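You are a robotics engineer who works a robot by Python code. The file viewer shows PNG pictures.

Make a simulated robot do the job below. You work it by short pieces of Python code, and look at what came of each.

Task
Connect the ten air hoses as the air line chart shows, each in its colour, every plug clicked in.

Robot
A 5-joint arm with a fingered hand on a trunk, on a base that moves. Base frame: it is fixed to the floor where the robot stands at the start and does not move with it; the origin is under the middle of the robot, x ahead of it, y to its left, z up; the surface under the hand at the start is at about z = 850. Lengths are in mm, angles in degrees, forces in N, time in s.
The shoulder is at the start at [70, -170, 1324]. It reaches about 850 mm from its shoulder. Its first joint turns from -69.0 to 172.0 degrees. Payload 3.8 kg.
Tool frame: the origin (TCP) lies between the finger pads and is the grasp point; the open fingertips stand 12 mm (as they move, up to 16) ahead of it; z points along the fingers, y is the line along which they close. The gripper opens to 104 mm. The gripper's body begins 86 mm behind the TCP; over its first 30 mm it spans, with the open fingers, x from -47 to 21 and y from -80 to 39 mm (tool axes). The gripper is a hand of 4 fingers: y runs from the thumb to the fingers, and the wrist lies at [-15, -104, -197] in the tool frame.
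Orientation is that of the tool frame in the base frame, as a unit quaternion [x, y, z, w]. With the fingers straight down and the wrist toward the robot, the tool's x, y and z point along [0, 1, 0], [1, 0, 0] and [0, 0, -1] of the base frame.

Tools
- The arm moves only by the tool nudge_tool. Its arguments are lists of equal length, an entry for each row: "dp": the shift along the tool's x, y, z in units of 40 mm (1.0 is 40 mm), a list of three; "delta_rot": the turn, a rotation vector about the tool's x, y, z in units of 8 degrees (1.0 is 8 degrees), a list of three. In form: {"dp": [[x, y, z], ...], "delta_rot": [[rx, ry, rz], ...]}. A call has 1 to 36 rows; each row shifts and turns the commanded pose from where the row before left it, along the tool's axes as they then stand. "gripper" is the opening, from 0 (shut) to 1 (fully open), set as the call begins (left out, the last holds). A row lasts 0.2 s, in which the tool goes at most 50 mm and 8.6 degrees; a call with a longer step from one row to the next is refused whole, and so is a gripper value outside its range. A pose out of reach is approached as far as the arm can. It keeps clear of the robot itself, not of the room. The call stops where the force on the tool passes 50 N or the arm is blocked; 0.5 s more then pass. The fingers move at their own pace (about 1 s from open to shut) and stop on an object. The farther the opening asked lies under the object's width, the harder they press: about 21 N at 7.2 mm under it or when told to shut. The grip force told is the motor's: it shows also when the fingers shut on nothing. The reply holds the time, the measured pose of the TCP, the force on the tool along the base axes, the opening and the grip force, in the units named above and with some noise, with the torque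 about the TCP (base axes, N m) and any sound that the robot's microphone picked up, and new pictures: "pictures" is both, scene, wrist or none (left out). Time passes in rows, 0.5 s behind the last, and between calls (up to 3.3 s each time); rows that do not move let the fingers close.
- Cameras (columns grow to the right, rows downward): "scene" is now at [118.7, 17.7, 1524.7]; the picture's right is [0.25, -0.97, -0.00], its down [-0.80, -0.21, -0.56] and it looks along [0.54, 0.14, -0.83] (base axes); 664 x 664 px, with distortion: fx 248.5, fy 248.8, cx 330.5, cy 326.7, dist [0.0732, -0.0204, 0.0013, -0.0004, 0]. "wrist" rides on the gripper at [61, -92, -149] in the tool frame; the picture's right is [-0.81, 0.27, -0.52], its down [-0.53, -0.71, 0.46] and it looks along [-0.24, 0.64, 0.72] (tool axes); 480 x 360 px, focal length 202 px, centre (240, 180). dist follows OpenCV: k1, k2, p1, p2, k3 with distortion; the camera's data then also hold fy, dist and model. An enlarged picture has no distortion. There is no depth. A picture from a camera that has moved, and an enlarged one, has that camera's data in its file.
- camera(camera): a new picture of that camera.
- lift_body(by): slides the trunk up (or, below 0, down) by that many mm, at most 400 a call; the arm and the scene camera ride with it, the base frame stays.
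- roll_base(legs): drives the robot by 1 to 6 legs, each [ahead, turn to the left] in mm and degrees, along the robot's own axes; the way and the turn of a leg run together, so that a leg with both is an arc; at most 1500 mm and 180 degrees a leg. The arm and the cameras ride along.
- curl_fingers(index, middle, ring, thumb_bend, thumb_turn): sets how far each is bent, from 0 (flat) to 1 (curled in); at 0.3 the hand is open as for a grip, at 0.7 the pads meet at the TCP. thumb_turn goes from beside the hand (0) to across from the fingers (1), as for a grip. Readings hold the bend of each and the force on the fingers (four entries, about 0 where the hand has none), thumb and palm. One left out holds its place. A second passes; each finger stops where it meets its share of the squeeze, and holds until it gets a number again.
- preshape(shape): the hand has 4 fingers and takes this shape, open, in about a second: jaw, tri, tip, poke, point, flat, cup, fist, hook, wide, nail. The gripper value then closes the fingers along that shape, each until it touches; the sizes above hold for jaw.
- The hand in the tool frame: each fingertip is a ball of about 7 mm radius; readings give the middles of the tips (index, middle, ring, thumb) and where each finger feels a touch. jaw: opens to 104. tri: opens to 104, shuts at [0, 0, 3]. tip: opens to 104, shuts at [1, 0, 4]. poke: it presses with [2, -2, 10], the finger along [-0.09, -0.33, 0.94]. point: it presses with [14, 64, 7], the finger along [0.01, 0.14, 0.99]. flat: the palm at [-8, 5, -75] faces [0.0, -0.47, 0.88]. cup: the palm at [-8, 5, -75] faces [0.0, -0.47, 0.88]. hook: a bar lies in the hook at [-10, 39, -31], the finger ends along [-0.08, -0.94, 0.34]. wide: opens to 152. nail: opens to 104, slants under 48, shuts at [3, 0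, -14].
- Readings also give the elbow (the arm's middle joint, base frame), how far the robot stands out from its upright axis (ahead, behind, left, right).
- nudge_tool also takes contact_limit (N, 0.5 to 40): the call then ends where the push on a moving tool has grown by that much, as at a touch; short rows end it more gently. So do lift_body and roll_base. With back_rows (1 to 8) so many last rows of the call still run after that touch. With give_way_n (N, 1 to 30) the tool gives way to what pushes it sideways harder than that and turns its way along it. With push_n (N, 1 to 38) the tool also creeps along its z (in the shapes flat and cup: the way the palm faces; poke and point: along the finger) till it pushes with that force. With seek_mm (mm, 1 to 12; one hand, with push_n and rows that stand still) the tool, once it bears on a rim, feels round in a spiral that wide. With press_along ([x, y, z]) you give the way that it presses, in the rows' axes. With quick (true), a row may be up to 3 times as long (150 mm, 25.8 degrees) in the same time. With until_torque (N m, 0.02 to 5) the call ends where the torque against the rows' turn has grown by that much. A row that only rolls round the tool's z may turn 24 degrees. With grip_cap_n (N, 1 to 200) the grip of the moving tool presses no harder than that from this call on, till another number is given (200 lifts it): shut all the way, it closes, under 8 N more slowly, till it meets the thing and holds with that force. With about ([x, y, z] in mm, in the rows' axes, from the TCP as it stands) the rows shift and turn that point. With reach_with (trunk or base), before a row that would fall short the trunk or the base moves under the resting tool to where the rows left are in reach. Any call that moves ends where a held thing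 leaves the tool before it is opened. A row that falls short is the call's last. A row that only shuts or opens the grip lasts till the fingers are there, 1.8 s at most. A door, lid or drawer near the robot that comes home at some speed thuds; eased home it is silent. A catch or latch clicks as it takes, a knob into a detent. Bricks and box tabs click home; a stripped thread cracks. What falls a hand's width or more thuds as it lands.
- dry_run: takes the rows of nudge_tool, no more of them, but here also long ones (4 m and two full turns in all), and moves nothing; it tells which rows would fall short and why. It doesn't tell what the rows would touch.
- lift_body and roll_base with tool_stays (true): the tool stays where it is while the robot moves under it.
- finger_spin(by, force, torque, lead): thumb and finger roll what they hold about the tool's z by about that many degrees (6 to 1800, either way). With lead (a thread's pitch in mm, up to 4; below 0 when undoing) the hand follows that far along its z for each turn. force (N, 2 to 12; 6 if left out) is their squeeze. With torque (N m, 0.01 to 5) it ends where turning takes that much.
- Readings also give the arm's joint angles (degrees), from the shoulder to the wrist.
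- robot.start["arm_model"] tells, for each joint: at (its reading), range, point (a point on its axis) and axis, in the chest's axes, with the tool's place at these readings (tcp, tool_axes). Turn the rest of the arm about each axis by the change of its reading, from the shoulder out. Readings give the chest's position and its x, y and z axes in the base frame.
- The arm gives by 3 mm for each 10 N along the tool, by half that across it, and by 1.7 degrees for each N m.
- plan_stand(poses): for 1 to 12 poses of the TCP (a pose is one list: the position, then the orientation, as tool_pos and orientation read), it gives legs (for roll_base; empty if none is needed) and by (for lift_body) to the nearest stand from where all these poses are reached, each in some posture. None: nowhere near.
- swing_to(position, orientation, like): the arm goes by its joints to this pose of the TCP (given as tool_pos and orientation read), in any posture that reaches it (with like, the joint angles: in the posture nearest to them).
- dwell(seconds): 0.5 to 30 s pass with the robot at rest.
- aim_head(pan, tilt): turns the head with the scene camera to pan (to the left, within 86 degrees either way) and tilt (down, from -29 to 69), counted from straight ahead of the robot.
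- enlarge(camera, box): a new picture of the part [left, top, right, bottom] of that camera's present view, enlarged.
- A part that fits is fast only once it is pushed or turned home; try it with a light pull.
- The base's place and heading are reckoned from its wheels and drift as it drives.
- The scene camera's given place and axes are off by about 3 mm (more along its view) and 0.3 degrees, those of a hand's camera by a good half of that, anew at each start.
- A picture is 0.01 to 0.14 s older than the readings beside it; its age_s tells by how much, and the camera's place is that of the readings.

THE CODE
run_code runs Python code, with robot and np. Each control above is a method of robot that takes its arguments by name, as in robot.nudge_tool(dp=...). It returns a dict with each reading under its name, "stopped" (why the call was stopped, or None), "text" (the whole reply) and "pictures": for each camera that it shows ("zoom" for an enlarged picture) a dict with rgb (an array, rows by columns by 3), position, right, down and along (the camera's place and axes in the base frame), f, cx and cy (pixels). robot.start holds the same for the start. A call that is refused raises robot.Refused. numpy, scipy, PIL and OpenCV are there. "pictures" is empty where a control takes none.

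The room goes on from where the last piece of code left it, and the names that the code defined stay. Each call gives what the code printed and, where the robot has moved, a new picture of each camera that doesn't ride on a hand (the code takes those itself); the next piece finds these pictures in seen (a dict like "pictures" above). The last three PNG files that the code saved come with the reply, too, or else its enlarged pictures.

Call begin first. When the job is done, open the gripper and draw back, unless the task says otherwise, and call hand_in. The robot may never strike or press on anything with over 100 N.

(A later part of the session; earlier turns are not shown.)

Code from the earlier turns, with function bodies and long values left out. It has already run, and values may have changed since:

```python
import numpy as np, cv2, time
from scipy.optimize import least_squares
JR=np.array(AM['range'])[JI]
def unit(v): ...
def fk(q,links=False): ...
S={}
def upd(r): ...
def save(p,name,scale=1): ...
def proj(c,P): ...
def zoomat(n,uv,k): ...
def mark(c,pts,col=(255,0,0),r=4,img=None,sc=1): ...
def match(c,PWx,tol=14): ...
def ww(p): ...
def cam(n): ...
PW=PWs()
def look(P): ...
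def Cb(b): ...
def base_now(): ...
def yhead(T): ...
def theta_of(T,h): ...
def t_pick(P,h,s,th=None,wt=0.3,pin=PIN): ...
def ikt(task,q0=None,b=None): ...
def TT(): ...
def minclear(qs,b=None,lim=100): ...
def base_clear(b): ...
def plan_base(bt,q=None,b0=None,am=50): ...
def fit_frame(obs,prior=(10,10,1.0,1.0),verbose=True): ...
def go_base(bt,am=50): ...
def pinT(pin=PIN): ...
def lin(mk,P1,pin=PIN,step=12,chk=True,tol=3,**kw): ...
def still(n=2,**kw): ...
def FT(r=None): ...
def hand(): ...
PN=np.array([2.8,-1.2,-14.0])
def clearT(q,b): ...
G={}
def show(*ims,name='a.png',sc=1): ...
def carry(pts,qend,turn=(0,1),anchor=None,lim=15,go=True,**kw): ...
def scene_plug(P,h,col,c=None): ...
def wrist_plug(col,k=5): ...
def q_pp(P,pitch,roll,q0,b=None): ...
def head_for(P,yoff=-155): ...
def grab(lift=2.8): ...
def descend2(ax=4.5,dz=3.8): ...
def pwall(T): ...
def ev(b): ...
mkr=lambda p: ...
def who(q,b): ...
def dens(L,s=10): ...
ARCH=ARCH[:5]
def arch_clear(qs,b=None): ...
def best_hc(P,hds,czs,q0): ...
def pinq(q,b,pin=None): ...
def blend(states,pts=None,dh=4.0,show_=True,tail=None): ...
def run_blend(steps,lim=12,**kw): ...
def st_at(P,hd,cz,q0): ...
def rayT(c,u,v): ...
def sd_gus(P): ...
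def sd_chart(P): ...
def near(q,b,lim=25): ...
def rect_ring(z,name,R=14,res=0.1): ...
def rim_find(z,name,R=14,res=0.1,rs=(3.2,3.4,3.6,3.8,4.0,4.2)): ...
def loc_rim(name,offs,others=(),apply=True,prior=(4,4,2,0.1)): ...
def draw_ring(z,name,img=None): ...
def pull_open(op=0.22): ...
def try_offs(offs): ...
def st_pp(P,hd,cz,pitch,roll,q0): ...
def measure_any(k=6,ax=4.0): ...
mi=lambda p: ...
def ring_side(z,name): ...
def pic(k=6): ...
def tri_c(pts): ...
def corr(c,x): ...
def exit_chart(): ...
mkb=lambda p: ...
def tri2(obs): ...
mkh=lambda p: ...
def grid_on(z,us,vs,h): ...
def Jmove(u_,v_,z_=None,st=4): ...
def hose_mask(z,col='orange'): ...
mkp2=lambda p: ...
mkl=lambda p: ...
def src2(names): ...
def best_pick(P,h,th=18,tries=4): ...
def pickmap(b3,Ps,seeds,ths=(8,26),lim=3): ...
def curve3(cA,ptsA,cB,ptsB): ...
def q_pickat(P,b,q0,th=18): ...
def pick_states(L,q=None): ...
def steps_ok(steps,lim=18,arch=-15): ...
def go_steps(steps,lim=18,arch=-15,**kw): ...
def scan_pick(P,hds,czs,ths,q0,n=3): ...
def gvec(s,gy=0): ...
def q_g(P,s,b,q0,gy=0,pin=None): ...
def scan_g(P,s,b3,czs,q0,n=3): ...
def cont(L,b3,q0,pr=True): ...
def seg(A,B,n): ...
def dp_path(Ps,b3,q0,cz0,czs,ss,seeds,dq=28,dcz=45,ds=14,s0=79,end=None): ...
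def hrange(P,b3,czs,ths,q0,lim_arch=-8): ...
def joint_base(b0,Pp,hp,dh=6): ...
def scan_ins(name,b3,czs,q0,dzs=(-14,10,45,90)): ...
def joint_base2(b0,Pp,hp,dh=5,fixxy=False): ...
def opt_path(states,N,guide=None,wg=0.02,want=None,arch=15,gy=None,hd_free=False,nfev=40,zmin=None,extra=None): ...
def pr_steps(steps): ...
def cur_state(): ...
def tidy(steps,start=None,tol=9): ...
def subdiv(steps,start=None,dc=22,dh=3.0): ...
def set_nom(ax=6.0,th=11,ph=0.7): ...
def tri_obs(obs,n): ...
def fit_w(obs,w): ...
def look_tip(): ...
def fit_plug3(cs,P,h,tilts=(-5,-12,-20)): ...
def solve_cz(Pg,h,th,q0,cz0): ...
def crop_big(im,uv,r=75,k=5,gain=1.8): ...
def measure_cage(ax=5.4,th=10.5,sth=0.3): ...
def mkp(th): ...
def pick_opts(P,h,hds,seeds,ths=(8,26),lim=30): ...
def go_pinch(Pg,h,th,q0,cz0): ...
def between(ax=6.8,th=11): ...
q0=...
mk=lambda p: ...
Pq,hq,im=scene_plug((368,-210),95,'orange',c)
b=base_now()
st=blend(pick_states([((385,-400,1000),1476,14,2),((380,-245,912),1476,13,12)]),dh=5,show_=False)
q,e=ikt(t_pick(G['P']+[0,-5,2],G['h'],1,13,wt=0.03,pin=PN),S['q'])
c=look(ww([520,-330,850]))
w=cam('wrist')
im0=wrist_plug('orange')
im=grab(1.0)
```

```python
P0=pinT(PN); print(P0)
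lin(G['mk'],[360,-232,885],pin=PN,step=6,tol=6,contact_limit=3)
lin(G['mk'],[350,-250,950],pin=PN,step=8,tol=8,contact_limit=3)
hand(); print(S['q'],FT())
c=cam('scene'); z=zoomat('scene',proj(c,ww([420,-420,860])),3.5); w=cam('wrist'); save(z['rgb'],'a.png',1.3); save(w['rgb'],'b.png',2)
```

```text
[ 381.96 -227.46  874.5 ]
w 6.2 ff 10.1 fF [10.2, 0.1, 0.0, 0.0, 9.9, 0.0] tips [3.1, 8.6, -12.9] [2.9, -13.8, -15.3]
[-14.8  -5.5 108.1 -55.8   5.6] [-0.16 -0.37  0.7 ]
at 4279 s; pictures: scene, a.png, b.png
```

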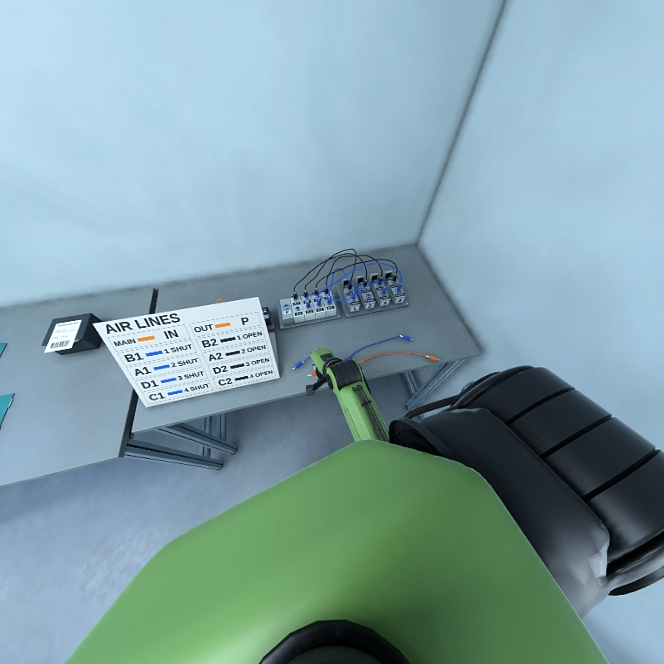

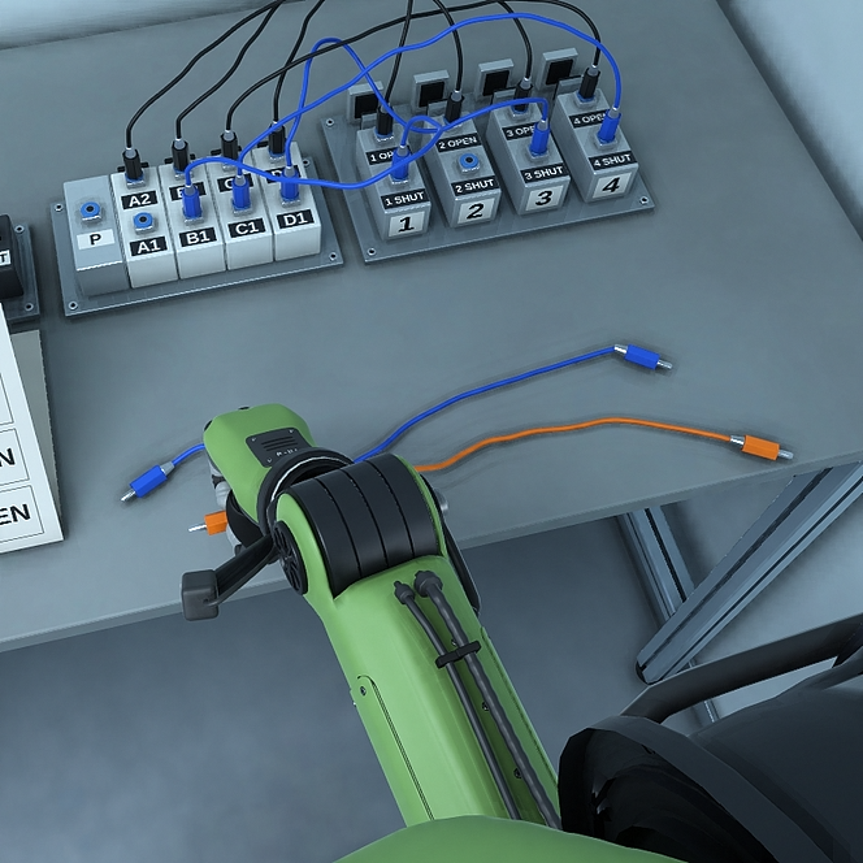

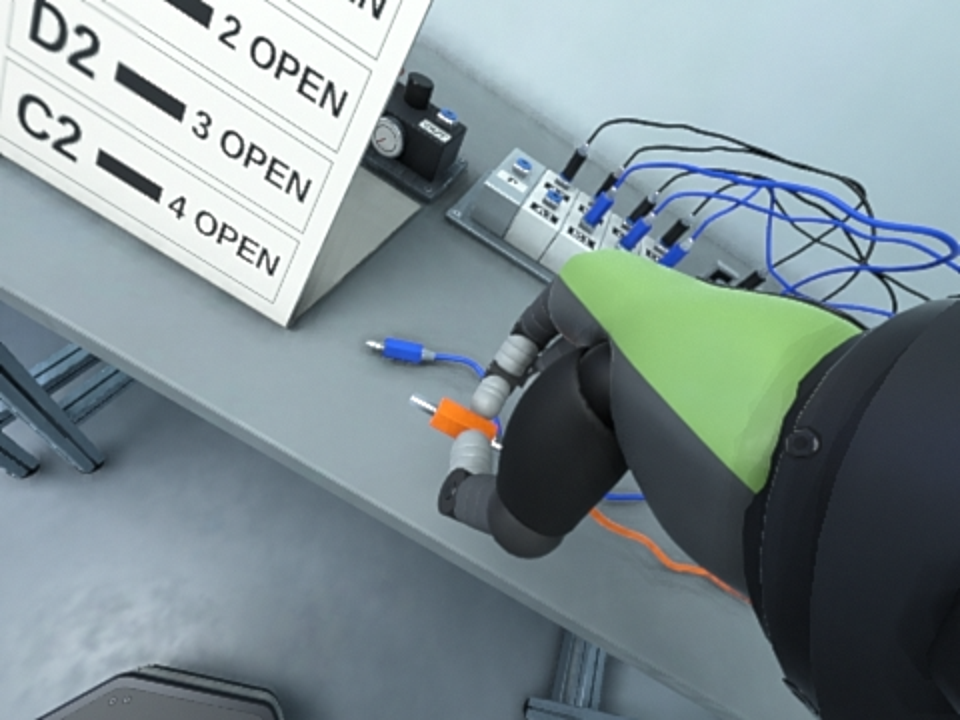

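```python
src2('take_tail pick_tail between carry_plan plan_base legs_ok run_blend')
import subprocess; print(subprocess.run("cd /workdir/runs/start0; grep -n 'frontal(' *.py | head -20",shell=True,capture_output=True,text=True).stdout)
```

```text
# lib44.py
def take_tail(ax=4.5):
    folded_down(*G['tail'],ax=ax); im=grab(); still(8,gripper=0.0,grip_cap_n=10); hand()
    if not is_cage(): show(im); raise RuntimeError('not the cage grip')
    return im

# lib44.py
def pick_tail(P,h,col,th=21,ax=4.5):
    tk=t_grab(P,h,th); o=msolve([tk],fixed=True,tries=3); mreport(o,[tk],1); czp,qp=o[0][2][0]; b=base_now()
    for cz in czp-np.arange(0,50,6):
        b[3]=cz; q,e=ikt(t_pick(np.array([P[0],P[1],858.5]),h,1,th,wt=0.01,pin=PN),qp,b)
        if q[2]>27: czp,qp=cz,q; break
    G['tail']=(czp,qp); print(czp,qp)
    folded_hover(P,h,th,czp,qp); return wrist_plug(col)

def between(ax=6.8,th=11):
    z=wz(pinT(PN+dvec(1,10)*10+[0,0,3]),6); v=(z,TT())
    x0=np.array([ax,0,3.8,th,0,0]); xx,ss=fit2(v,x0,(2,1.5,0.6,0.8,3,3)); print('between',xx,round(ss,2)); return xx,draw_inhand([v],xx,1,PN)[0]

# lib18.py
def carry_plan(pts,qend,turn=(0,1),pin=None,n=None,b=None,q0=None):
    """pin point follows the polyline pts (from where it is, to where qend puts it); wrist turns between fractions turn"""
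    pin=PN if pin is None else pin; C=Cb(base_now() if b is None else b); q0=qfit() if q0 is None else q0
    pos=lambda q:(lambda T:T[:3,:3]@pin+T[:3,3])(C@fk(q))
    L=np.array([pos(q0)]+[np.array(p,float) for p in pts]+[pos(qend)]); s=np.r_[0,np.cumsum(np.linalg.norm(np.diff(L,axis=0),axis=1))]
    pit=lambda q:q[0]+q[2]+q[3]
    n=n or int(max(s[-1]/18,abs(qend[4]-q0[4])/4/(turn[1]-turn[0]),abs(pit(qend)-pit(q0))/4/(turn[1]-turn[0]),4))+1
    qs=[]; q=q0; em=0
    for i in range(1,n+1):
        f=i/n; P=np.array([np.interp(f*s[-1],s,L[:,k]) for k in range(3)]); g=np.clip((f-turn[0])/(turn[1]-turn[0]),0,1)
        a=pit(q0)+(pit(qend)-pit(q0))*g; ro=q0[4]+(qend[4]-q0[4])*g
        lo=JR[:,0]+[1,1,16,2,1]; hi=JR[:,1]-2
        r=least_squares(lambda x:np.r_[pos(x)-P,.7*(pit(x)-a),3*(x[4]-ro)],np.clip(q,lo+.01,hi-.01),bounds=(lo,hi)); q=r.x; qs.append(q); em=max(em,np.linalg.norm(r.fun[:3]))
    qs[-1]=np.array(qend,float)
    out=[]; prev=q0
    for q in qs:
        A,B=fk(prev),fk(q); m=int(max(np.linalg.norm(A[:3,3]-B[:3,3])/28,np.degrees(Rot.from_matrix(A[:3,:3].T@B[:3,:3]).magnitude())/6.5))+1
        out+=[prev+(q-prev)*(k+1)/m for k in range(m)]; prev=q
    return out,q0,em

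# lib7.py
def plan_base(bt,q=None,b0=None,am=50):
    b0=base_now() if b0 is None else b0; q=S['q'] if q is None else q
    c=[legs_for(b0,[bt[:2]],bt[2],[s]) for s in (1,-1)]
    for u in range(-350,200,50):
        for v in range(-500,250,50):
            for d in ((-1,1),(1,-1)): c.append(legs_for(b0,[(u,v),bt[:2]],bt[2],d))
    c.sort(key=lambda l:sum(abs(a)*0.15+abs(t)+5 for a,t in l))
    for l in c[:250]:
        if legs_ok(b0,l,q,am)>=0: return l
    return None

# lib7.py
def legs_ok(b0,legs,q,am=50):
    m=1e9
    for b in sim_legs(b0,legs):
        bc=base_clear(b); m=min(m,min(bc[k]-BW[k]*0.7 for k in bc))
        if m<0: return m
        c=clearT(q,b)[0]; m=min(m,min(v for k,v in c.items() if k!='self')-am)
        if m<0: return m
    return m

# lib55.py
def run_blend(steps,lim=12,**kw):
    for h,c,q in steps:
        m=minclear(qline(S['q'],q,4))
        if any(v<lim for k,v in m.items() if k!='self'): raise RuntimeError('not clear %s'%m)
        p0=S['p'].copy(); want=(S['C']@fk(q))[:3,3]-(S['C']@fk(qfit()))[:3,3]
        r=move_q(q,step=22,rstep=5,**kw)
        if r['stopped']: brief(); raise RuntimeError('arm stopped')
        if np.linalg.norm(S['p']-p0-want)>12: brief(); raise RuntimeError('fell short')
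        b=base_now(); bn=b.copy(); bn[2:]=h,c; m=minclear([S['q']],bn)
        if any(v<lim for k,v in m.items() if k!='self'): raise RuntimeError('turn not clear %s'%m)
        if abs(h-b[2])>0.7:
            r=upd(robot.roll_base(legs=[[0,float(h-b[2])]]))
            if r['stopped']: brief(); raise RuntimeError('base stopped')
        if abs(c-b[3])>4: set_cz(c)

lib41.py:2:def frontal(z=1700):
at 4279 s; pictures: none, as the robot has not moved
```

```python
b=base_now(); q=S['q'].copy(); print(b,q,q[0]+q[2]+q[3])
Q=[]
for P,pi,ro in (([375,-350,1080],55,30),([385,-430,1230],80,62),([400,-440,1400],96,92),([480,-330,1560],96,92)):
    q,e=q_pp(np.array(P,float),pi,ro,q); T=Cb(b)@fk(q); Q.append(q)
    print(P,q.round(0),'e %.1f'%e,'d',(T[:3,:3]@G['d']).round(2),'g',(-T[2,:3]).round(2),minclear([q]))
```

```text
[ -68.28 -228.27   12.02 1476.93] [-14.8  -5.5 108.1 -55.8   5.6] 37.5
[375, -350, 1080] [-23.  17. 130. -53.  30.] e 0.0 d [ 0.05  1.   -0.03] g [-0.15 -0.31  0.94] {'self': 67}
[385, -430, 1230] [-33.  96. 138. -32.  61.] e 46.5 d [-0.55  0.65 -0.52] g [ 0.36 -0.28  0.89] {}
[400, -440, 1400] [ -8.  95. 143. -48.  90.] e 92.0 d [-0.15  0.97 -0.2 ] g [ 0.07 -0.7   0.71] {}
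[480, -330, 1560] [  2. 146. 141. -43.  94.] e 34.2 d [-0.05  0.52 -0.85] g [ 0.79 -0.44  0.43] {}
at 4279 s; pictures: none, as the robot has not moved
```

```python
b=base_now(); q=S['q'].copy(); L=[]
for P in ([385,-300,1020],[400,-360,1110],[410,-420,1200],[420,-470,1290],[430,-490,1400]):
    P=np.array(P,float); f=np.clip((470-(P[2]-850))/380,0,1); bb=b.copy(); bb[2]=head_for(P)
    q,e=q_pp(P,96+(38-96)*f,92+(15-92)*f,q,b=bb); T=Cb(bb)@fk(q); L.append((bb[2],b[3],q))
    print(P,'hd %.0f'%bb[2],q.round(0),'e %.1f'%e,'d',(T[:3,:3]@G['d']).round(2),'g',(-T[2,:3]).round(2),minclear([q],bb),{k:round(v) for k,v in base_clear(bb).items()})
```

```text
[ 385. -300. 1020.] hd 11 [-17.   3. 118. -50.  31.] e 0.0 d [0.2  0.96 0.17] g [-0.36 -0.16  0.92] {'self': 4} {'col': 386, 'wall': 320, 'legs': 372, 'other': 99, 'chest': 375}
[ 400. -360. 1110.] hd 3 [-17.   4. 126. -45.  49.] e 0.0 d [0.39 0.79 0.48] g [-0.63 -0.25  0.73] {'self': 14} {'col': 405, 'wall': 320, 'legs': 372, 'other': 99, 'chest': 384}
[ 410. -420. 1200.] hd -4 [-13.   6. 130. -39.  68.] e 0.0 d [0.37 0.54 0.76] g [-0.86 -0.24  0.45] {'self': 33} {'col': 401, 'wall': 320, 'legs': 372, 'other': 99, 'chest': 382}
[ 420. -470. 1290.] hd -10 [ -6.   6. 130. -33.  86.] e 0.0 d [0.18 0.25 0.95] g [-0.98 -0.15  0.09] {'self': 52} {'col': 388, 'wall': 320, 'legs': 372, 'other': 99, 'chest': 376}
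[ 430. -490. 1400.] hd -12 [  8.   5. 137. -49.  92.] e 0.0 d [0.09 0.15 0.98] g [-0.99 -0.1  -0.05] {'self': 44} {'col': 384, 'wall': 320, 'legs': 372, 'other': 99, 'chest': 374}
at 4279 s; pictures: none, as the robot has not moved
```

```python
st=blend(L[:3],show_=False); go_steps(st); hand()
c=look(ww([420,-500,950])); z=zoomat('scene',proj(c,ww([420,-480,950])),2.0); save(z['rgb'],'a.png',1.3); print(FT(),pinT(PN))
```

```text
worst {'self': -18} ok
w 5.8 ff 10.1 fF [10.4, 0.1, 0.0, 0.0, 9.8, 0.0] tips [2.7, 8.8, -13.1] [2.9, -13.8, -15.3]
[-0.53 -0.21  0.  ] [ 410.84 -422.62 1200.32]
at 4292 s; pictures: scene, a.png
```

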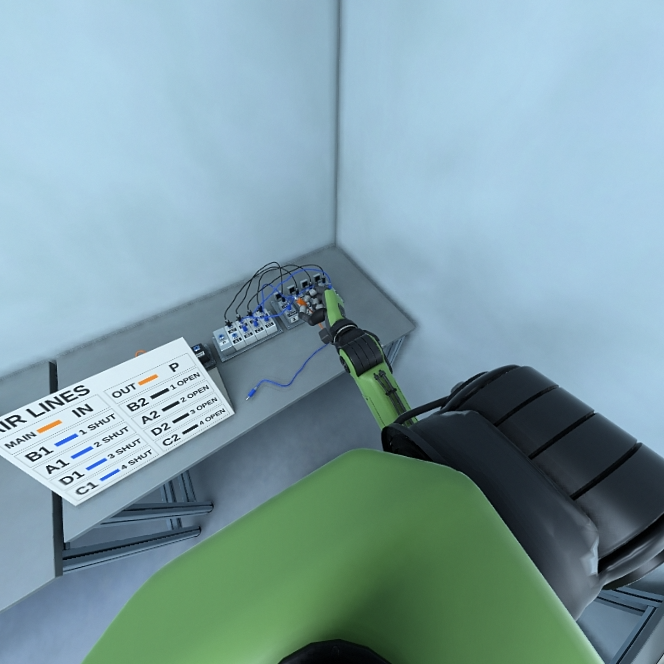

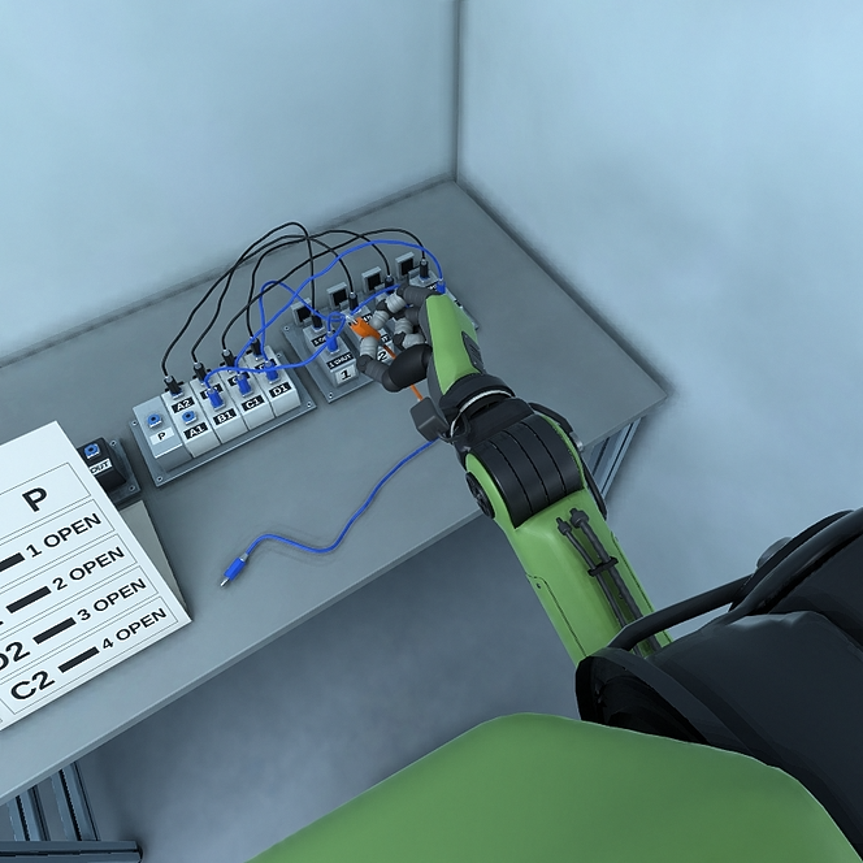

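```python
st=blend(L[3:],show_=False); go_steps(st); hand()
q,e=q_pp(np.array([450,-480,1560.]),96,92,S['q']); print(q,e); carry([],q)
b=base_now(); Pf=(Cb(b)@np.array([590,-155,0,1]))[:3]; Pf[2]=1700
qf,e=q_pp(Pf,96,92,np.array([60,0,80,-45,92.])); print(Pf,qf,e); carry([],qf); hand(); upd(robot.dwell(seconds=2))
c=look(ww([480,-480,1200])); save(c['rgb'],'a.png',1.5); print(FT(),pinT(PN))
```

```text
worst {'self': 40} ok
w 5.8 ff 10.1 fF [11.3, 0.0, 0.0, 0.0, 11.0, 0.0] tips [3.5, 8.8, -12.9] [3.5, -13.4, -14.5]
[ 40.47  -0.6  136.9  -81.37  92.  ] 3.4224270219716276e-13
carry rows 10 poserr 0 anchor 0 {'self': 23}
[ 476.19 -500.33 1700.  ] [ 67.68   1.85 120.56 -92.23  92.  ] 5.513005800500771e-13
carry rows 9 poserr 0 anchor 0 {'self': 63}
w 5.6 ff 10.1 fF [9.7, 0.0, 0.1, 0.0, 8.7, 0.0] tips [3.5, 8.8, -12.9] [3.5, -13.4, -14.5]
[0.55 0.52 0.  ] [ 477.16 -501.99 1700.07]
at 4308 s; pictures: scene, a.png
```

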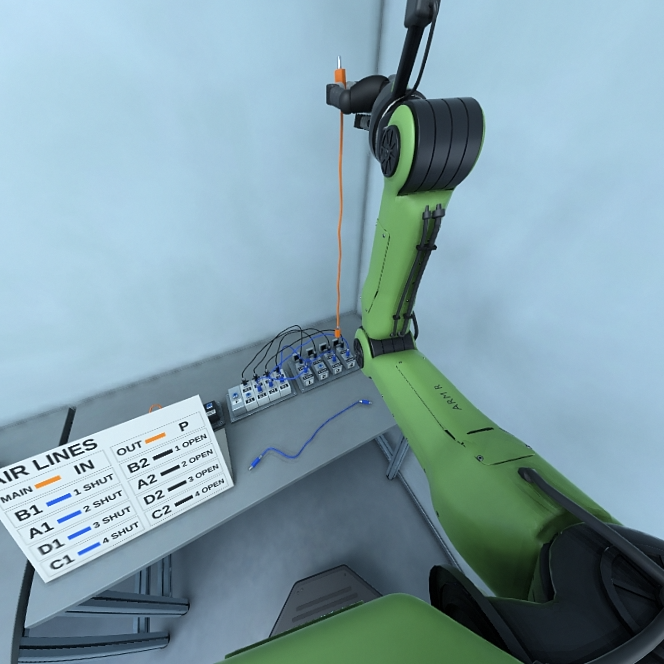

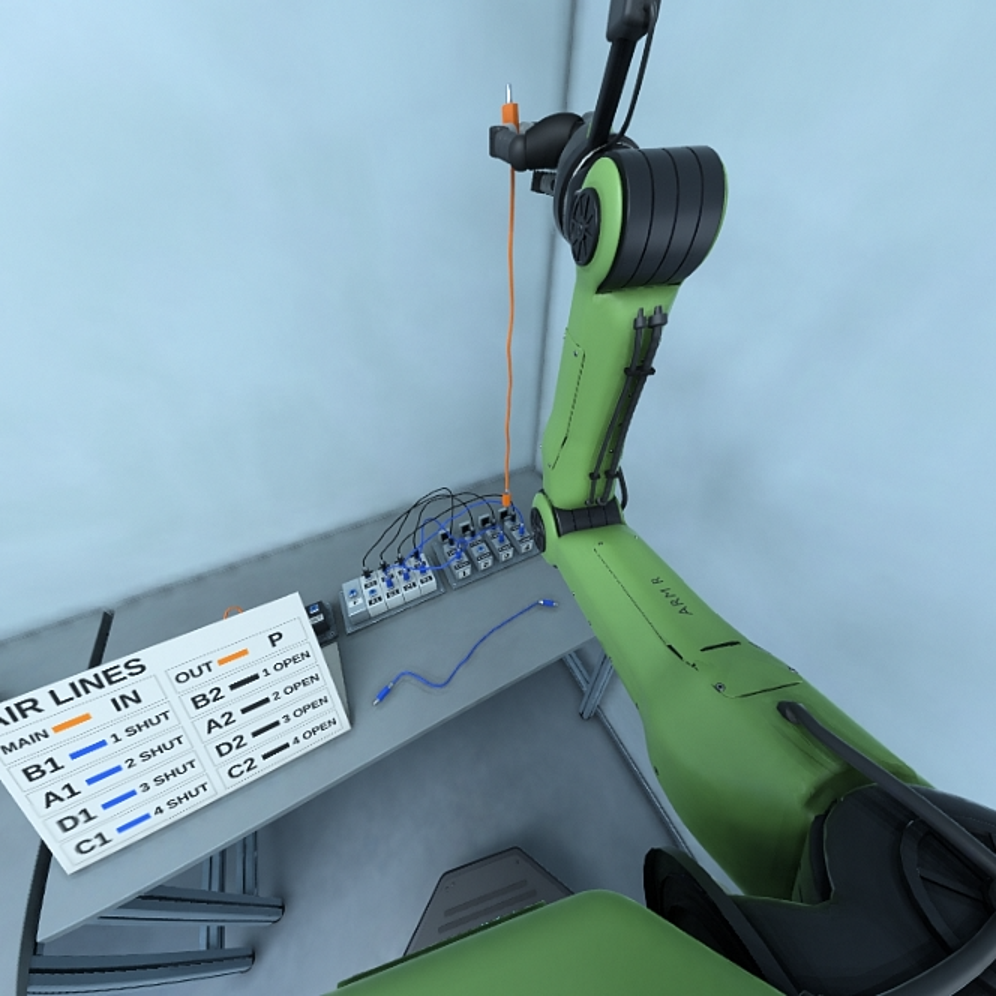

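```python
print(plan_base([130,-305,43],am=40)); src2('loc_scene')
go_base([130,-305,43],am=40); upd(robot.dwell(seconds=2)); hand()
c=look(ww([660,-200,900])); save(c['rgb'],'a.png',1.5)
```

```text
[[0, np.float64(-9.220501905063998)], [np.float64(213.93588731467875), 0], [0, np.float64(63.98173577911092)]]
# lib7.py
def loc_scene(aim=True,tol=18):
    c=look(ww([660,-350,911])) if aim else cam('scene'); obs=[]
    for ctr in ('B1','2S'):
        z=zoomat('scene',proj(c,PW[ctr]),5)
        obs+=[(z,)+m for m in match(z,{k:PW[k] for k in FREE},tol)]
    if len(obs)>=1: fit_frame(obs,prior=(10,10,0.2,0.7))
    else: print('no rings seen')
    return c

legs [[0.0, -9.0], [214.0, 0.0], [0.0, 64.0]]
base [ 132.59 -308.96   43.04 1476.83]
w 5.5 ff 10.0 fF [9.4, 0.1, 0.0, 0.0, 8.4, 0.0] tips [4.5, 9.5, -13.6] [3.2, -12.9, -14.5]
at 4316 s; pictures: scene, a.png
```

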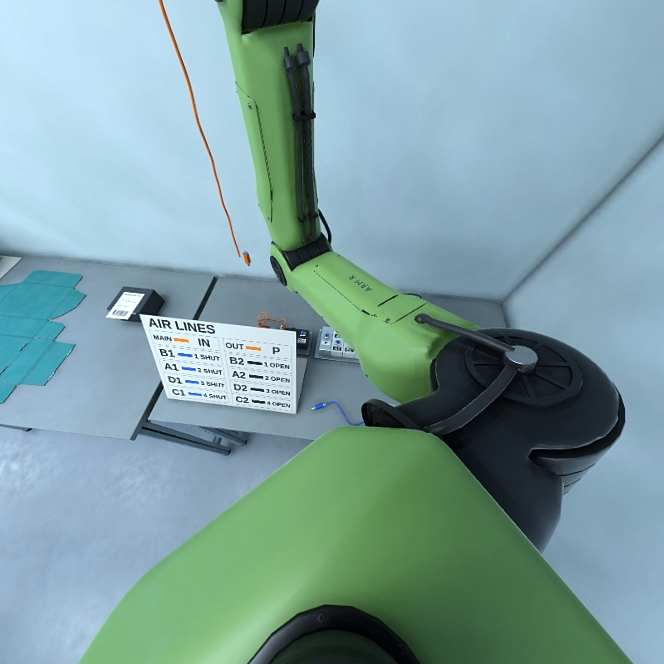

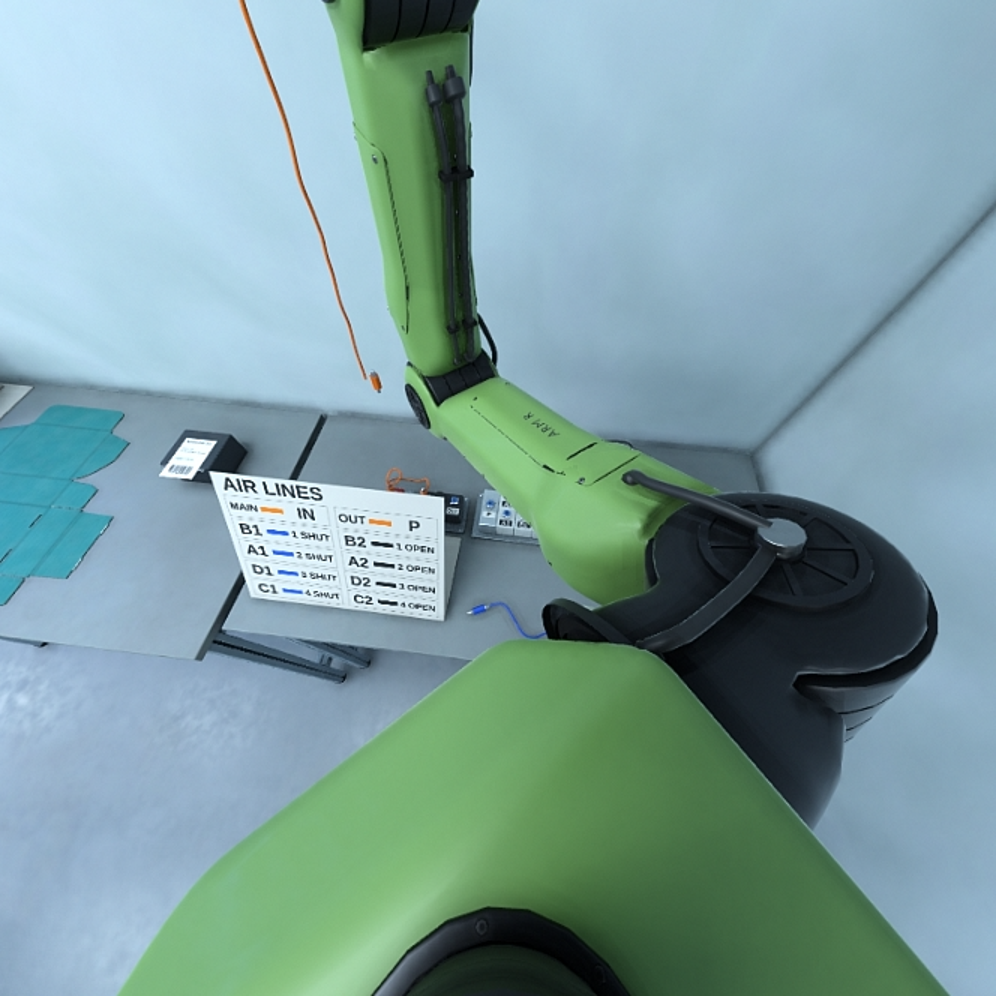

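```python
c=cam('scene'); z=zoomat('scene',proj(c,ww([680,-110,900])),5)
m=match(z,{k:PW[k] for k in ('OUT','P','A1')},25); print(m)
if len(m)>=2: fit_frame([(z,)+x for x in m],prior=(10,10,0.2,0.7))
im=z['rgb'].copy()
for k in ('OUT','P','A1'): im=mark(z,proj(z,PW[k]),img=im)
save(im,'a.png',1.4); print(base_now(),pinT(PN))
```

```text
[('OUT', np.float64(311.15540123763753), np.float64(345.40462954302086)), ('P', np.float64(431.7655578115451), np.float64(356.4413500627902)), ('A1', np.float64(487.5393068291712), np.float64(389.1965200612937))]
frame: n 3 shift [1.87 1.45 0.01 0.34] rms 0.06
[ 130.85 -306.8    42.65 1476.82] [ 668.44  -21.17 1699.36]
at 4320 s; pictures: a.png
```

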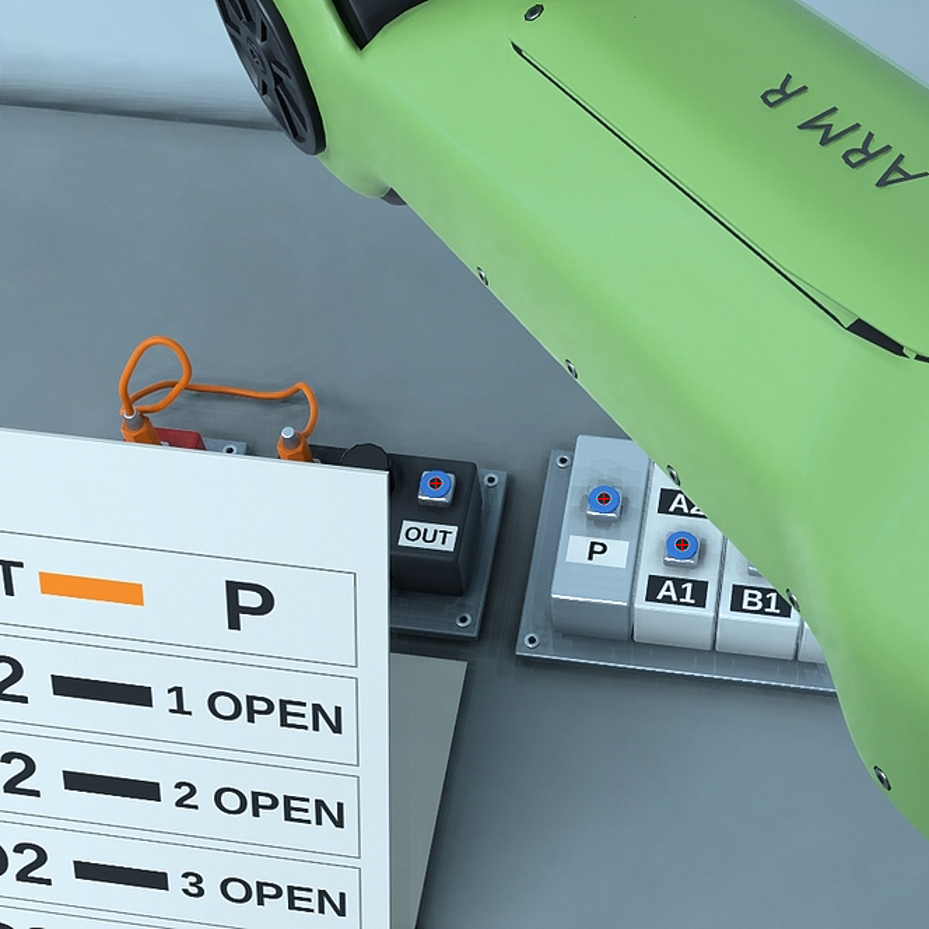

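```python
for uv in ((190,385),(250,395),(305,388),(135,408)):
    print(rayT(z,uv[0]/1.4,uv[1]/1.4,853).round(0))
print(ARCH)
q0=np.array([35,5,60,-50,15.])
for P in ([785,-70,858.5],[800,-110,858.5],[860,40,858.5],[860,-20,858.5],[860,-80,858.5],[830,0,858.5],[820,-150,858.5],[860,-150,858.5]):
    o=scan_pick(P,(30,36,42.6,48,54),(1280,1320,1360,1400,1440),(10,18,26),q0,n=0)
    print('   ',[x for x in o if x[0]>20][:0],[ (hd,[ (x[2],x[3],x[4],x[0]) for x in o if x[1]==hd][:2]) for hd in (30,36,42.6,48,54)])
```

```text
Traceback (most recent call last):
  File "code578", line 2, in <module>
    print(rayT(z,uv[0]/1.4,uv[1]/1.4,853).round(0))
          ~~~~^^^^^^^^^^^^^^^^^^^^^^^^^^^
TypeError: rayT() takes 3 positional arguments but 4 were given
at 4320 s; pictures: none, as the robot has not moved
```

```python
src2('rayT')
for uv in ((190,385),(250,395),(305,388),(135,408)):
    print(rayT(z,np.array(uv)/1.4,853).round(0))
print(ARCH)
q0=np.array([35,5,60,-50,15.])
for P in ([785,-70,858.5],[800,-110,858.5],[860,40,858.5],[860,-20,858.5],[860,-80,858.5],[830,0,858.5],[820,-150,858.5],[860,-150,858.5]):
    o=scan_pick(P,(30,36,42.6,48,54),(1280,1320,1360,1400,1440),(10,18,26),q0,n=0)
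    print('   ',[ (hd,[ (x[2],x[3],x[4],x[0]) for x in o if x[1]==hd][:2]) for hd in (30,36,42.6,48,54)])
```

```text
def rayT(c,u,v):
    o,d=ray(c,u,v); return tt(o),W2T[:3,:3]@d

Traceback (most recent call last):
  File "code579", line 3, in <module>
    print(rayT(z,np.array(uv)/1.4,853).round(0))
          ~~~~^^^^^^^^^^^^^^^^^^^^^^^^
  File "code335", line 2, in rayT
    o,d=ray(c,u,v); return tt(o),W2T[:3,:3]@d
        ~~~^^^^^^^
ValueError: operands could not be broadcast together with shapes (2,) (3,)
at 4320 s; pictures: none, as the robot has not moved
```

```python
def onz(c,u,v,zz=853):
    o,d=rayT(c,u,v); return o+d*(zz-o[2])/d[2]
for uv in ((190,385),(250,395),(305,388),(135,408)):
    print(onz(z,uv[0]/1.4,uv[1]/1.4).round(0))
print(ARCH)
q0=np.array([35,5,60,-50,15.])
for P in ([785,-70,858.5],[800,-110,858.5],[860,40,858.5],[860,-20,858.5],[860,-80,858.5],[830,0,858.5],[820,-150,858.5],[860,-150,858.5]):
    o=scan_pick(P,(30,36,42.6,48,54),(1280,1320,1360,1400,1440),(10,18,26),q0,n=0)
    print('   ',[ (hd,[ (x[2],x[3],x[4],x[0]) for x in o if x[1]==hd][:2]) for hd in (30,36,42.6,48,54)])
```

```text
[738.  60. 853.]
[736.  25. 853.]
[744.  -5. 853.]
[719.  87. 853.]
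[([684, -650, 900], [860, -222, 1000]), ([684, -650, 900], [860, -262, 1060]), ([684, -650, 900], [860, -310, 1135]), ([622, -650, 900], [700, -265, 1000]), ([630, -645, 900], [720, -340, 1070])]
[785, -70, 858.5] []
    [(30, [(1400, 10, 110, 50), (1360, 10, 110, 44)]), (36, [(1400, 10, 107, 50), (1360, 10, 107, 46)]), (42.6, [(1400, 10, 104, 51), (1440, 18, 96, 47)]), (48, [(1400, 10, 101, 52), (1440, 18, 94, 48)]), (54, [(1400, 10, 97, 52), (1440, 18, 92, 49)])]
[800, -110, 858.5] []
    [(30, [(1400, 10, 105, 27), (1360, 10, 105, 24)]), (36, [(1400, 10, 102, 30), (1360, 10, 101, 24)]), (42.6, [(1440, 10, 100, 33), (1400, 10, 98, 31)]), (48, [(1440, 10, 97, 37), (1400, 10, 95, 32)]), (54, [(1440, 10, 94, 39), (1400, 10, 91, 30)])]
[860, 40, 858.5] []
    [(30, []), (36, []), (42.6, []), (48, [(1280, 26, 90, 29), (1280, 18, 97, 15)]), (54, [(1280, 26, 86, 35), (1280, 18, 93, 23)])]
[860, -20, 858.5] []
    [(30, []), (36, [(1280, 18, 98, 51), (1280, 26, 90, 40)]), (42.6, [(1320, 26, 87, 50), (1280, 10, 103, 49)]), (48, [(1320, 18, 91, 47), (1320, 26, 85, 45)]), (54, [(1360, 26, 83, 45), (1320, 18, 87, 44)])]
[860, -80, 858.5] []
    [(30, [(1280, 10, 104, 30), (1320, 18, 95, 29)]), (36, [(1320, 10, 101, 35), (1320, 18, 92, 29)]), (42.6, [(1360, 10, 98, 44), (1360, 18, 89, 36)]), (48, [(1360, 10, 94, 44), (1360, 18, 86, 36)]), (54, [(1400, 10, 92, 58), (1400, 18, 84, 47)])]
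[830, 0, 858.5] []
    [(30, [(1280, 26, 95, 45)]), (36, [(1280, 26, 93, 49), (1280, 18, 101, 41)]), (42.6, [(1280, 26, 90, 54), (1280, 18, 97, 46)]), (48, [(1280, 18, 94, 50), (1280, 26, 87, 49)]), (54, [(1280, 18, 89, 46), (1280, 10, 97, 46)])]
[820, -150, 858.5] []
    [(30, [(1400, 10, 99, 2), (1360, 10, 99, 2)]), (36, [(1400, 10, 96, 5), (1360, 10, 95, 3)]), (42.6, [(1400, 10, 93, 10), (1440, 10, 94, 8)]), (48, [(1400, 10, 89, 14), (1440, 10, 91, 12)]), (54, [(1440, 10, 88, 17), (1400, 10, 84, 17)])]
[860, -150, 858.5] []
    [(30, [(1360, 10, 97, -3), (1320, 10, 97, -7)]), (36, [(1360, 10, 94, -2), (1320, 10, 92, -4)]), (42.6, [(1400, 10, 91, 6), (1360, 10, 89, 2)]), (48, [(1400, 10, 87, 8), (1360, 10, 84, 6)]), (54, [(1440, 10, 86, 19), (1400, 10, 82, 13)])]
at 4320 s; pictures: none, as the robot has not moved
```

```python
def wp_solve(P,D,prev,w=15,arch=20,hd=None,wc=0.25,want=None,pin=None,czw=0.03):
    """posture (hd,cz,q) with the pinch at P, the plug near direction D, clear of things"""
    b0=base_now(); D=unit(np.array(D,float)); hd=prev[0] if hd is None else hd; pin=PN if pin is None else pin
    W={'arm-table':40,'arm-blocks':35,'arm-chart':35,'arm-wall':45,'hand-table':8,'hand-blocks':25,'hand-chart':32,'hand-wall':30,'self':10}; W.update(want or {})
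    def f(x):
        b=np.r_[b0[:2],hd,x[0]]; q=x[1:]; c,T=clearT(q,b)
        return np.r_[T[:3]@np.r_[pin,1]-P,w*(T[:3,:3]@G['d']-D),[max(0,W[k]-c[k])*.6 for k in W],.5*max(0,arch-arch_clear([q],b)),max(0,22-q[2]),max(0,-8-q[1]),max(0,abs(q[3])-108),czw*(x[0]-prev[1]),wc*0.3*(q-prev[2])]
    lo=np.r_[1130,JR[:,0]+3]; hi=np.r_[1478,JR[:,1]-3]
    s=least_squares(f,np.clip(np.r_[prev[1],prev[2]],lo+.01,hi-.01),bounds=(lo,hi),x_scale=np.r_[8,np.ones(5)],diff_step=1e-5,max_nfev=60)
    return (hd,s.x[0],s.x[1:])
def pr_d(steps):
    b0=base_now()
    for h,c,q in steps:
        b=np.r_[b0[:2],h,c]; T=Cb(b)@fk(q); print('%.0f %.0f'%(h,c),q.round(0),'P',pinq(q,b).round(0),'d',(T[:3,:3]@G['d']).round(1),'g',(-T[2,:3]).round(1),minclear([q],b,lim=40),round(arch_clear([q],b)))
WP=[((800,30,1640),(0,0,1)),((865,50,1500),(0,0,1)),((865,50,1400),(0,0,1)),((865,50,1335),(0,0,1)),((865,35,1312),(0,0,1)),((865,-10,1290),(0,0,1)),((865,-65,1255),(0,.2,1)),((865,-120,1195),(0,.5,1)),((860,-170,1125),(0,.8,.8)),((828,-195,1065),(0,1,.6)),((792,-165,1010),(0,1,.4)),((785,-110,940),(-.15,1,.2)),((785,-55,885),(-.2,1,0))]
prev=cur_state(); LS=[]
for P,D in WP:
    prev=wp_solve(np.array(P,float),D,prev); LS.append(prev)
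pr_d(LS)
```

```text
43 1470 [ 63.   7.  96. -63.  99.] P [ 800.   30. 1640.] d [0. 0. 1.] g [-1.   0.  -0.1] {} 206
43 1447 [ 54.   9.  82. -40. 102.] P [ 865.   50. 1500.] d [0. 0. 1.] g [-1.   0.  -0.1] {'hand-wall': 36} 149
43 1430 [ 45.  10.  80. -28. 103.] P [ 865.   50. 1400.] d [0. 0. 1.] g [-1.   0.  -0.2] {'hand-wall': 36} 120
43 1418 [ 41.  10.  76. -19. 104.] P [ 865.   50. 1335.] d [0. 0. 1.] g [-1.   0.  -0.2] {'hand-wall': 35} 93
43 1414 [ 38.  11.  76. -16. 105.] P [ 865.   35. 1312.] d [0. 0. 1.] g [-1.  -0.  -0.2] {'hand-wall': 35} 75
43 1414 [ 32.  16.  81. -14. 110.] P [ 865.  -10. 1290.] d [-0.  0.  1.] g [-1.  -0.  -0.2] {'hand-wall': 36} 47
43 1422 [ 23.  23.  88. -18. 108.] P [ 865.  -65. 1255.] d [-0.   0.2  1. ] g [-1.  -0.1 -0. ] {'hand-wall': 38} 33
43 1435 [ 15.  29.  90. -23. 102.] P [ 865. -120. 1195.] d [0.  0.4 0.9] g [-1.  -0.2  0.2] {'hand-wall': 39} 20
43 1478 [ 10.  30.  86. -33.  88.] P [ 860. -170. 1125.] d [0.1 0.8 0.6] g [-0.8 -0.2  0.6] {} 19
43 1478 [  8.  28.  88. -47.  73.] P [ 828. -195. 1065.] d [0.2 0.9 0.3] g [-0.5 -0.2  0.8] {} 18
43 1456 [  8.  22.  88. -49.  62.] P [ 792. -165. 1010.] d [0.1 1.  0.2] g [-0.4 -0.1  0.9] {} 18
43 1435 [ 15.  15.  73. -40.  46.] P [ 785. -110.  940.] d [-0.1  1.   0.2] g [-0.4 -0.1  0.9] {} 20
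43 1400 [ 26.   9.  57. -42.  34.] P [785. -55. 885.] d [-0.2  1.   0. ] g [-0.2 -0.1  1. ] {'hand-table': 25} 37
at 4320 s; pictures: none, as the robot has not moved
```

```python
st=blend(LS[:3],show_=False); go_steps(tidy(st)); upd(robot.dwell(seconds=4)); hand()
c=look(ww([820,0,950])); z=zoomat('scene',proj(c,ww([820,-20,1000])),2.5); save(z['rgb'],'a.png',1.3); print(FT(),pinT(PN))
```

```text
worst {'hand-wall': 36} ok
w 4.9 ff 10.1 fF [9.4, 0.0, 0.0, 0.0, 9.7, 0.0] tips [2.3, 8.3, -13.4] [3.9, -12.7, -14.8]
[-0.5   0.11 -0.3 ] [ 863.87   50.84 1402.3 ]
at 4340 s; pictures: scene, a.png
```

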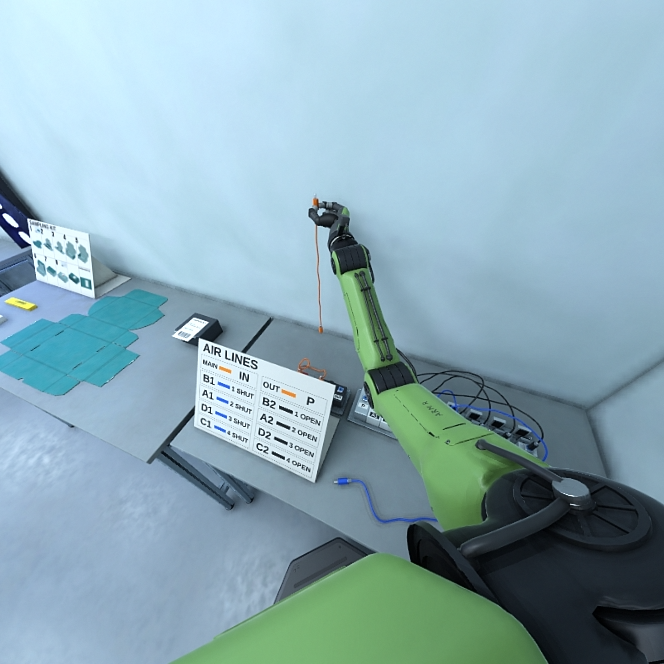

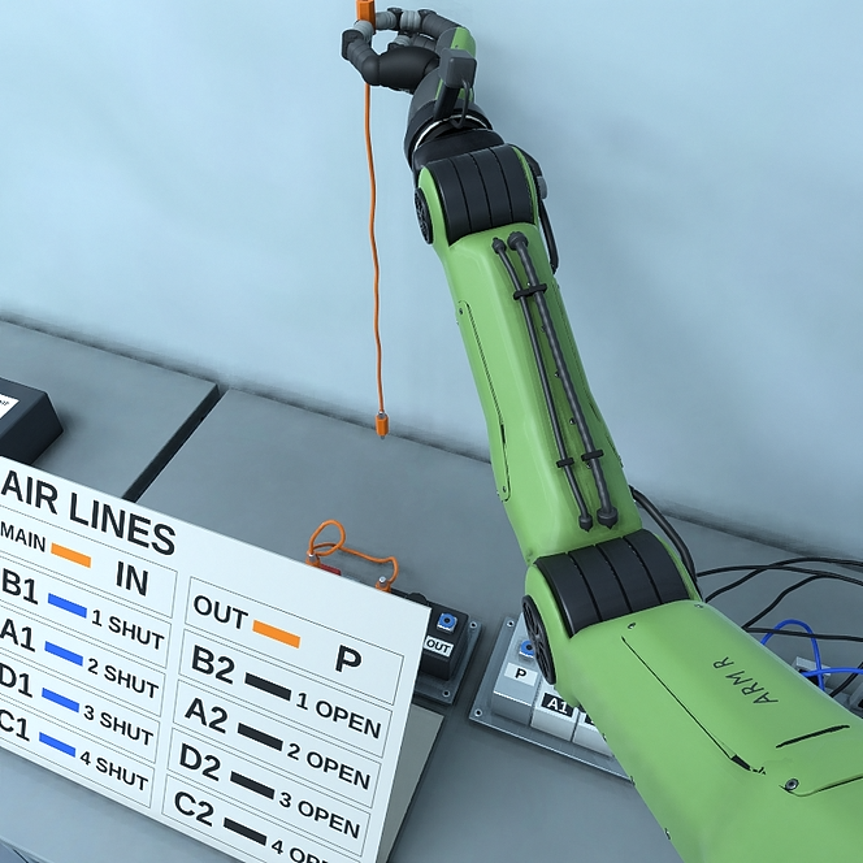

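```python
im=measure_cage(5.7); save(im,'a.png',1.5); set_nom(6,11,.7)
```

```text
inhand [ 5.63 -0.38  4.38 10.52  0.18 -0.03] 0.51
at 4340 s; pictures: a.png
```

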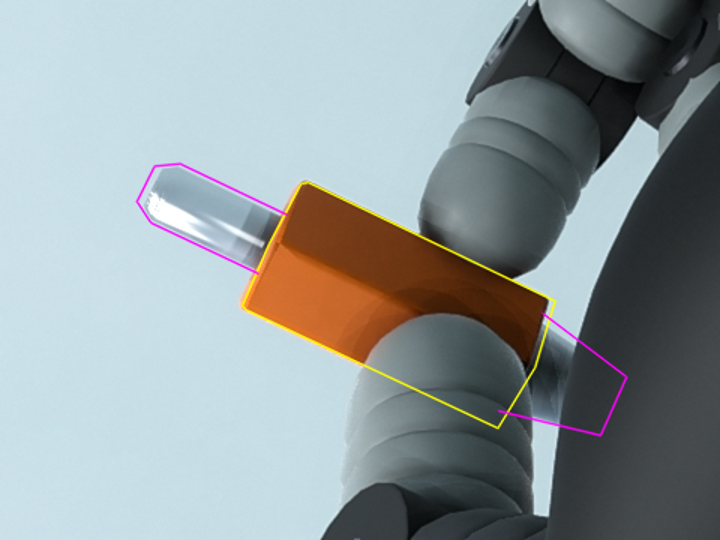

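```python
st=blend(LS[3:8],show_=False); go_steps(tidy(st)); hand()
c=cam('scene'); z=zoomat('scene',proj(c,ww([830,-40,920])),3.5); save(z['rgb'],'a.png',1.3); w=cam('wrist'); save(w['rgb'],'b.png',1.6); print(FT(),pinT(PN))
```

```text
worst {'hand-wall': 36, 'arch': 14} ok
w 4.7 ff 10.0 fF [9.3, 0.0, 0.0, 0.0, 10.1, 0.0] tips [3.8, 7.9, -12.5] [2.8, -12.9, -15.1]
[-0.64  1.04 -0.7 ] [ 862.52 -119.65 1196.39]
at 4352 s; pictures: scene, a.png, b.png
```

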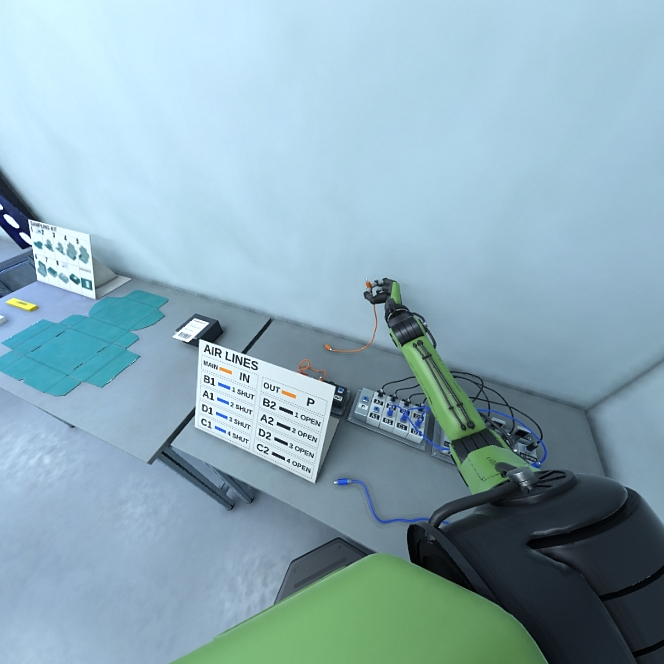

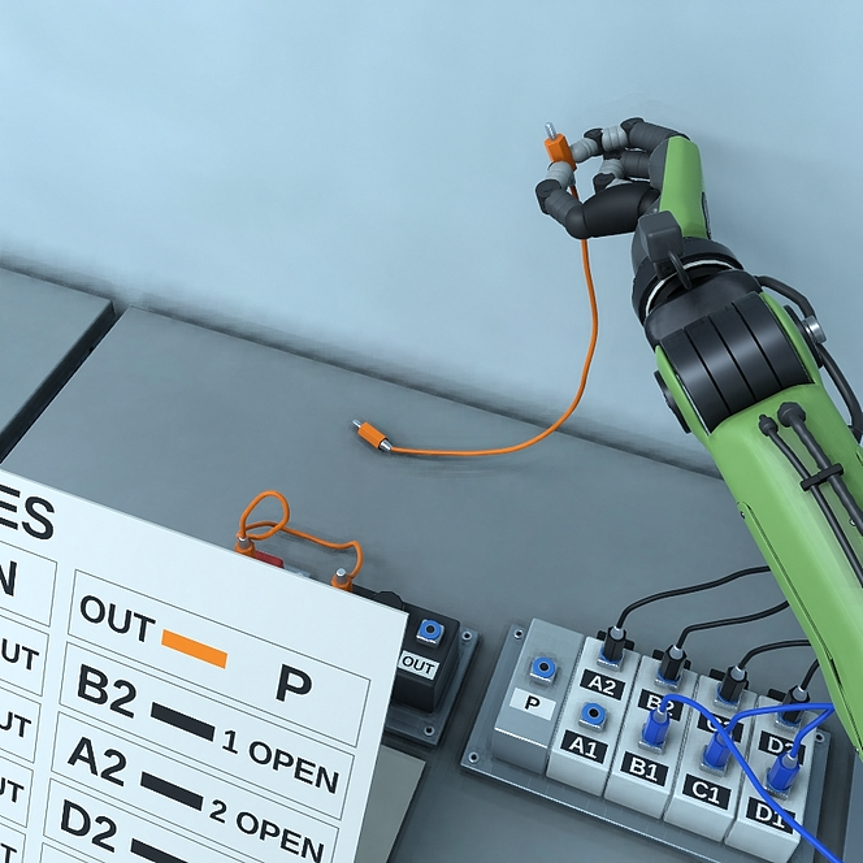

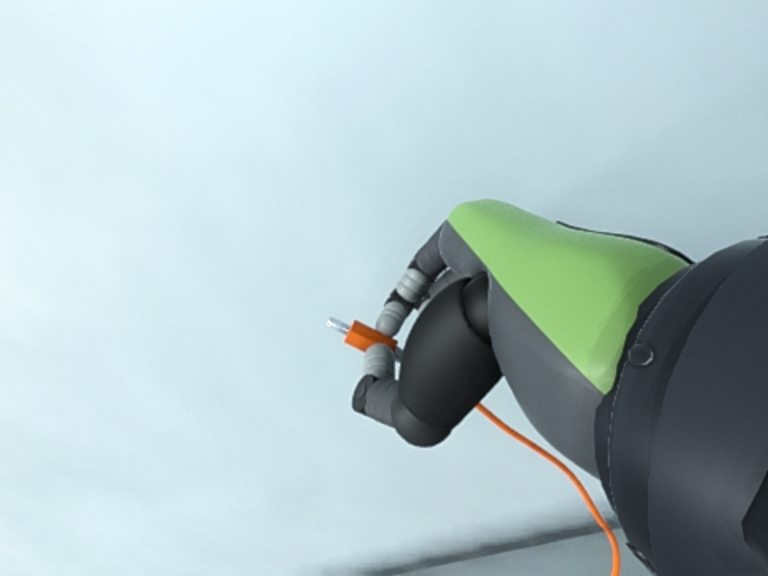

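```python
a=onz(z,356/1.3,423/1.3,856); b_=onz(z,389/1.3,448/1.3,856); print(a,b_,np.degrees(np.arctan2(*(a-b_)[1::-1])))
Pp,h2,im=scene_plug((a+b_)/2,70,'orange'); show(im)
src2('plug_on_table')
```

```text
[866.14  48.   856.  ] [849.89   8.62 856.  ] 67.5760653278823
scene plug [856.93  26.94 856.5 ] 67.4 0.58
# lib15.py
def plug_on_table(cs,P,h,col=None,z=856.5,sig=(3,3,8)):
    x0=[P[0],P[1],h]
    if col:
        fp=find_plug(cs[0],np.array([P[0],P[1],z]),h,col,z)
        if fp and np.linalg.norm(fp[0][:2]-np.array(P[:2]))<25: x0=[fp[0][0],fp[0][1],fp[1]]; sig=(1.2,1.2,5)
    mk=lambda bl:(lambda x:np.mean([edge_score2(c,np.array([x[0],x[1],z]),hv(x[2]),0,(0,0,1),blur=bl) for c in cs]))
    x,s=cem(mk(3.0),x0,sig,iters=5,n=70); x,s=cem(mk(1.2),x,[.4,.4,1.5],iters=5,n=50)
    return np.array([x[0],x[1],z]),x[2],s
at 4352 s; pictures: a.png
```

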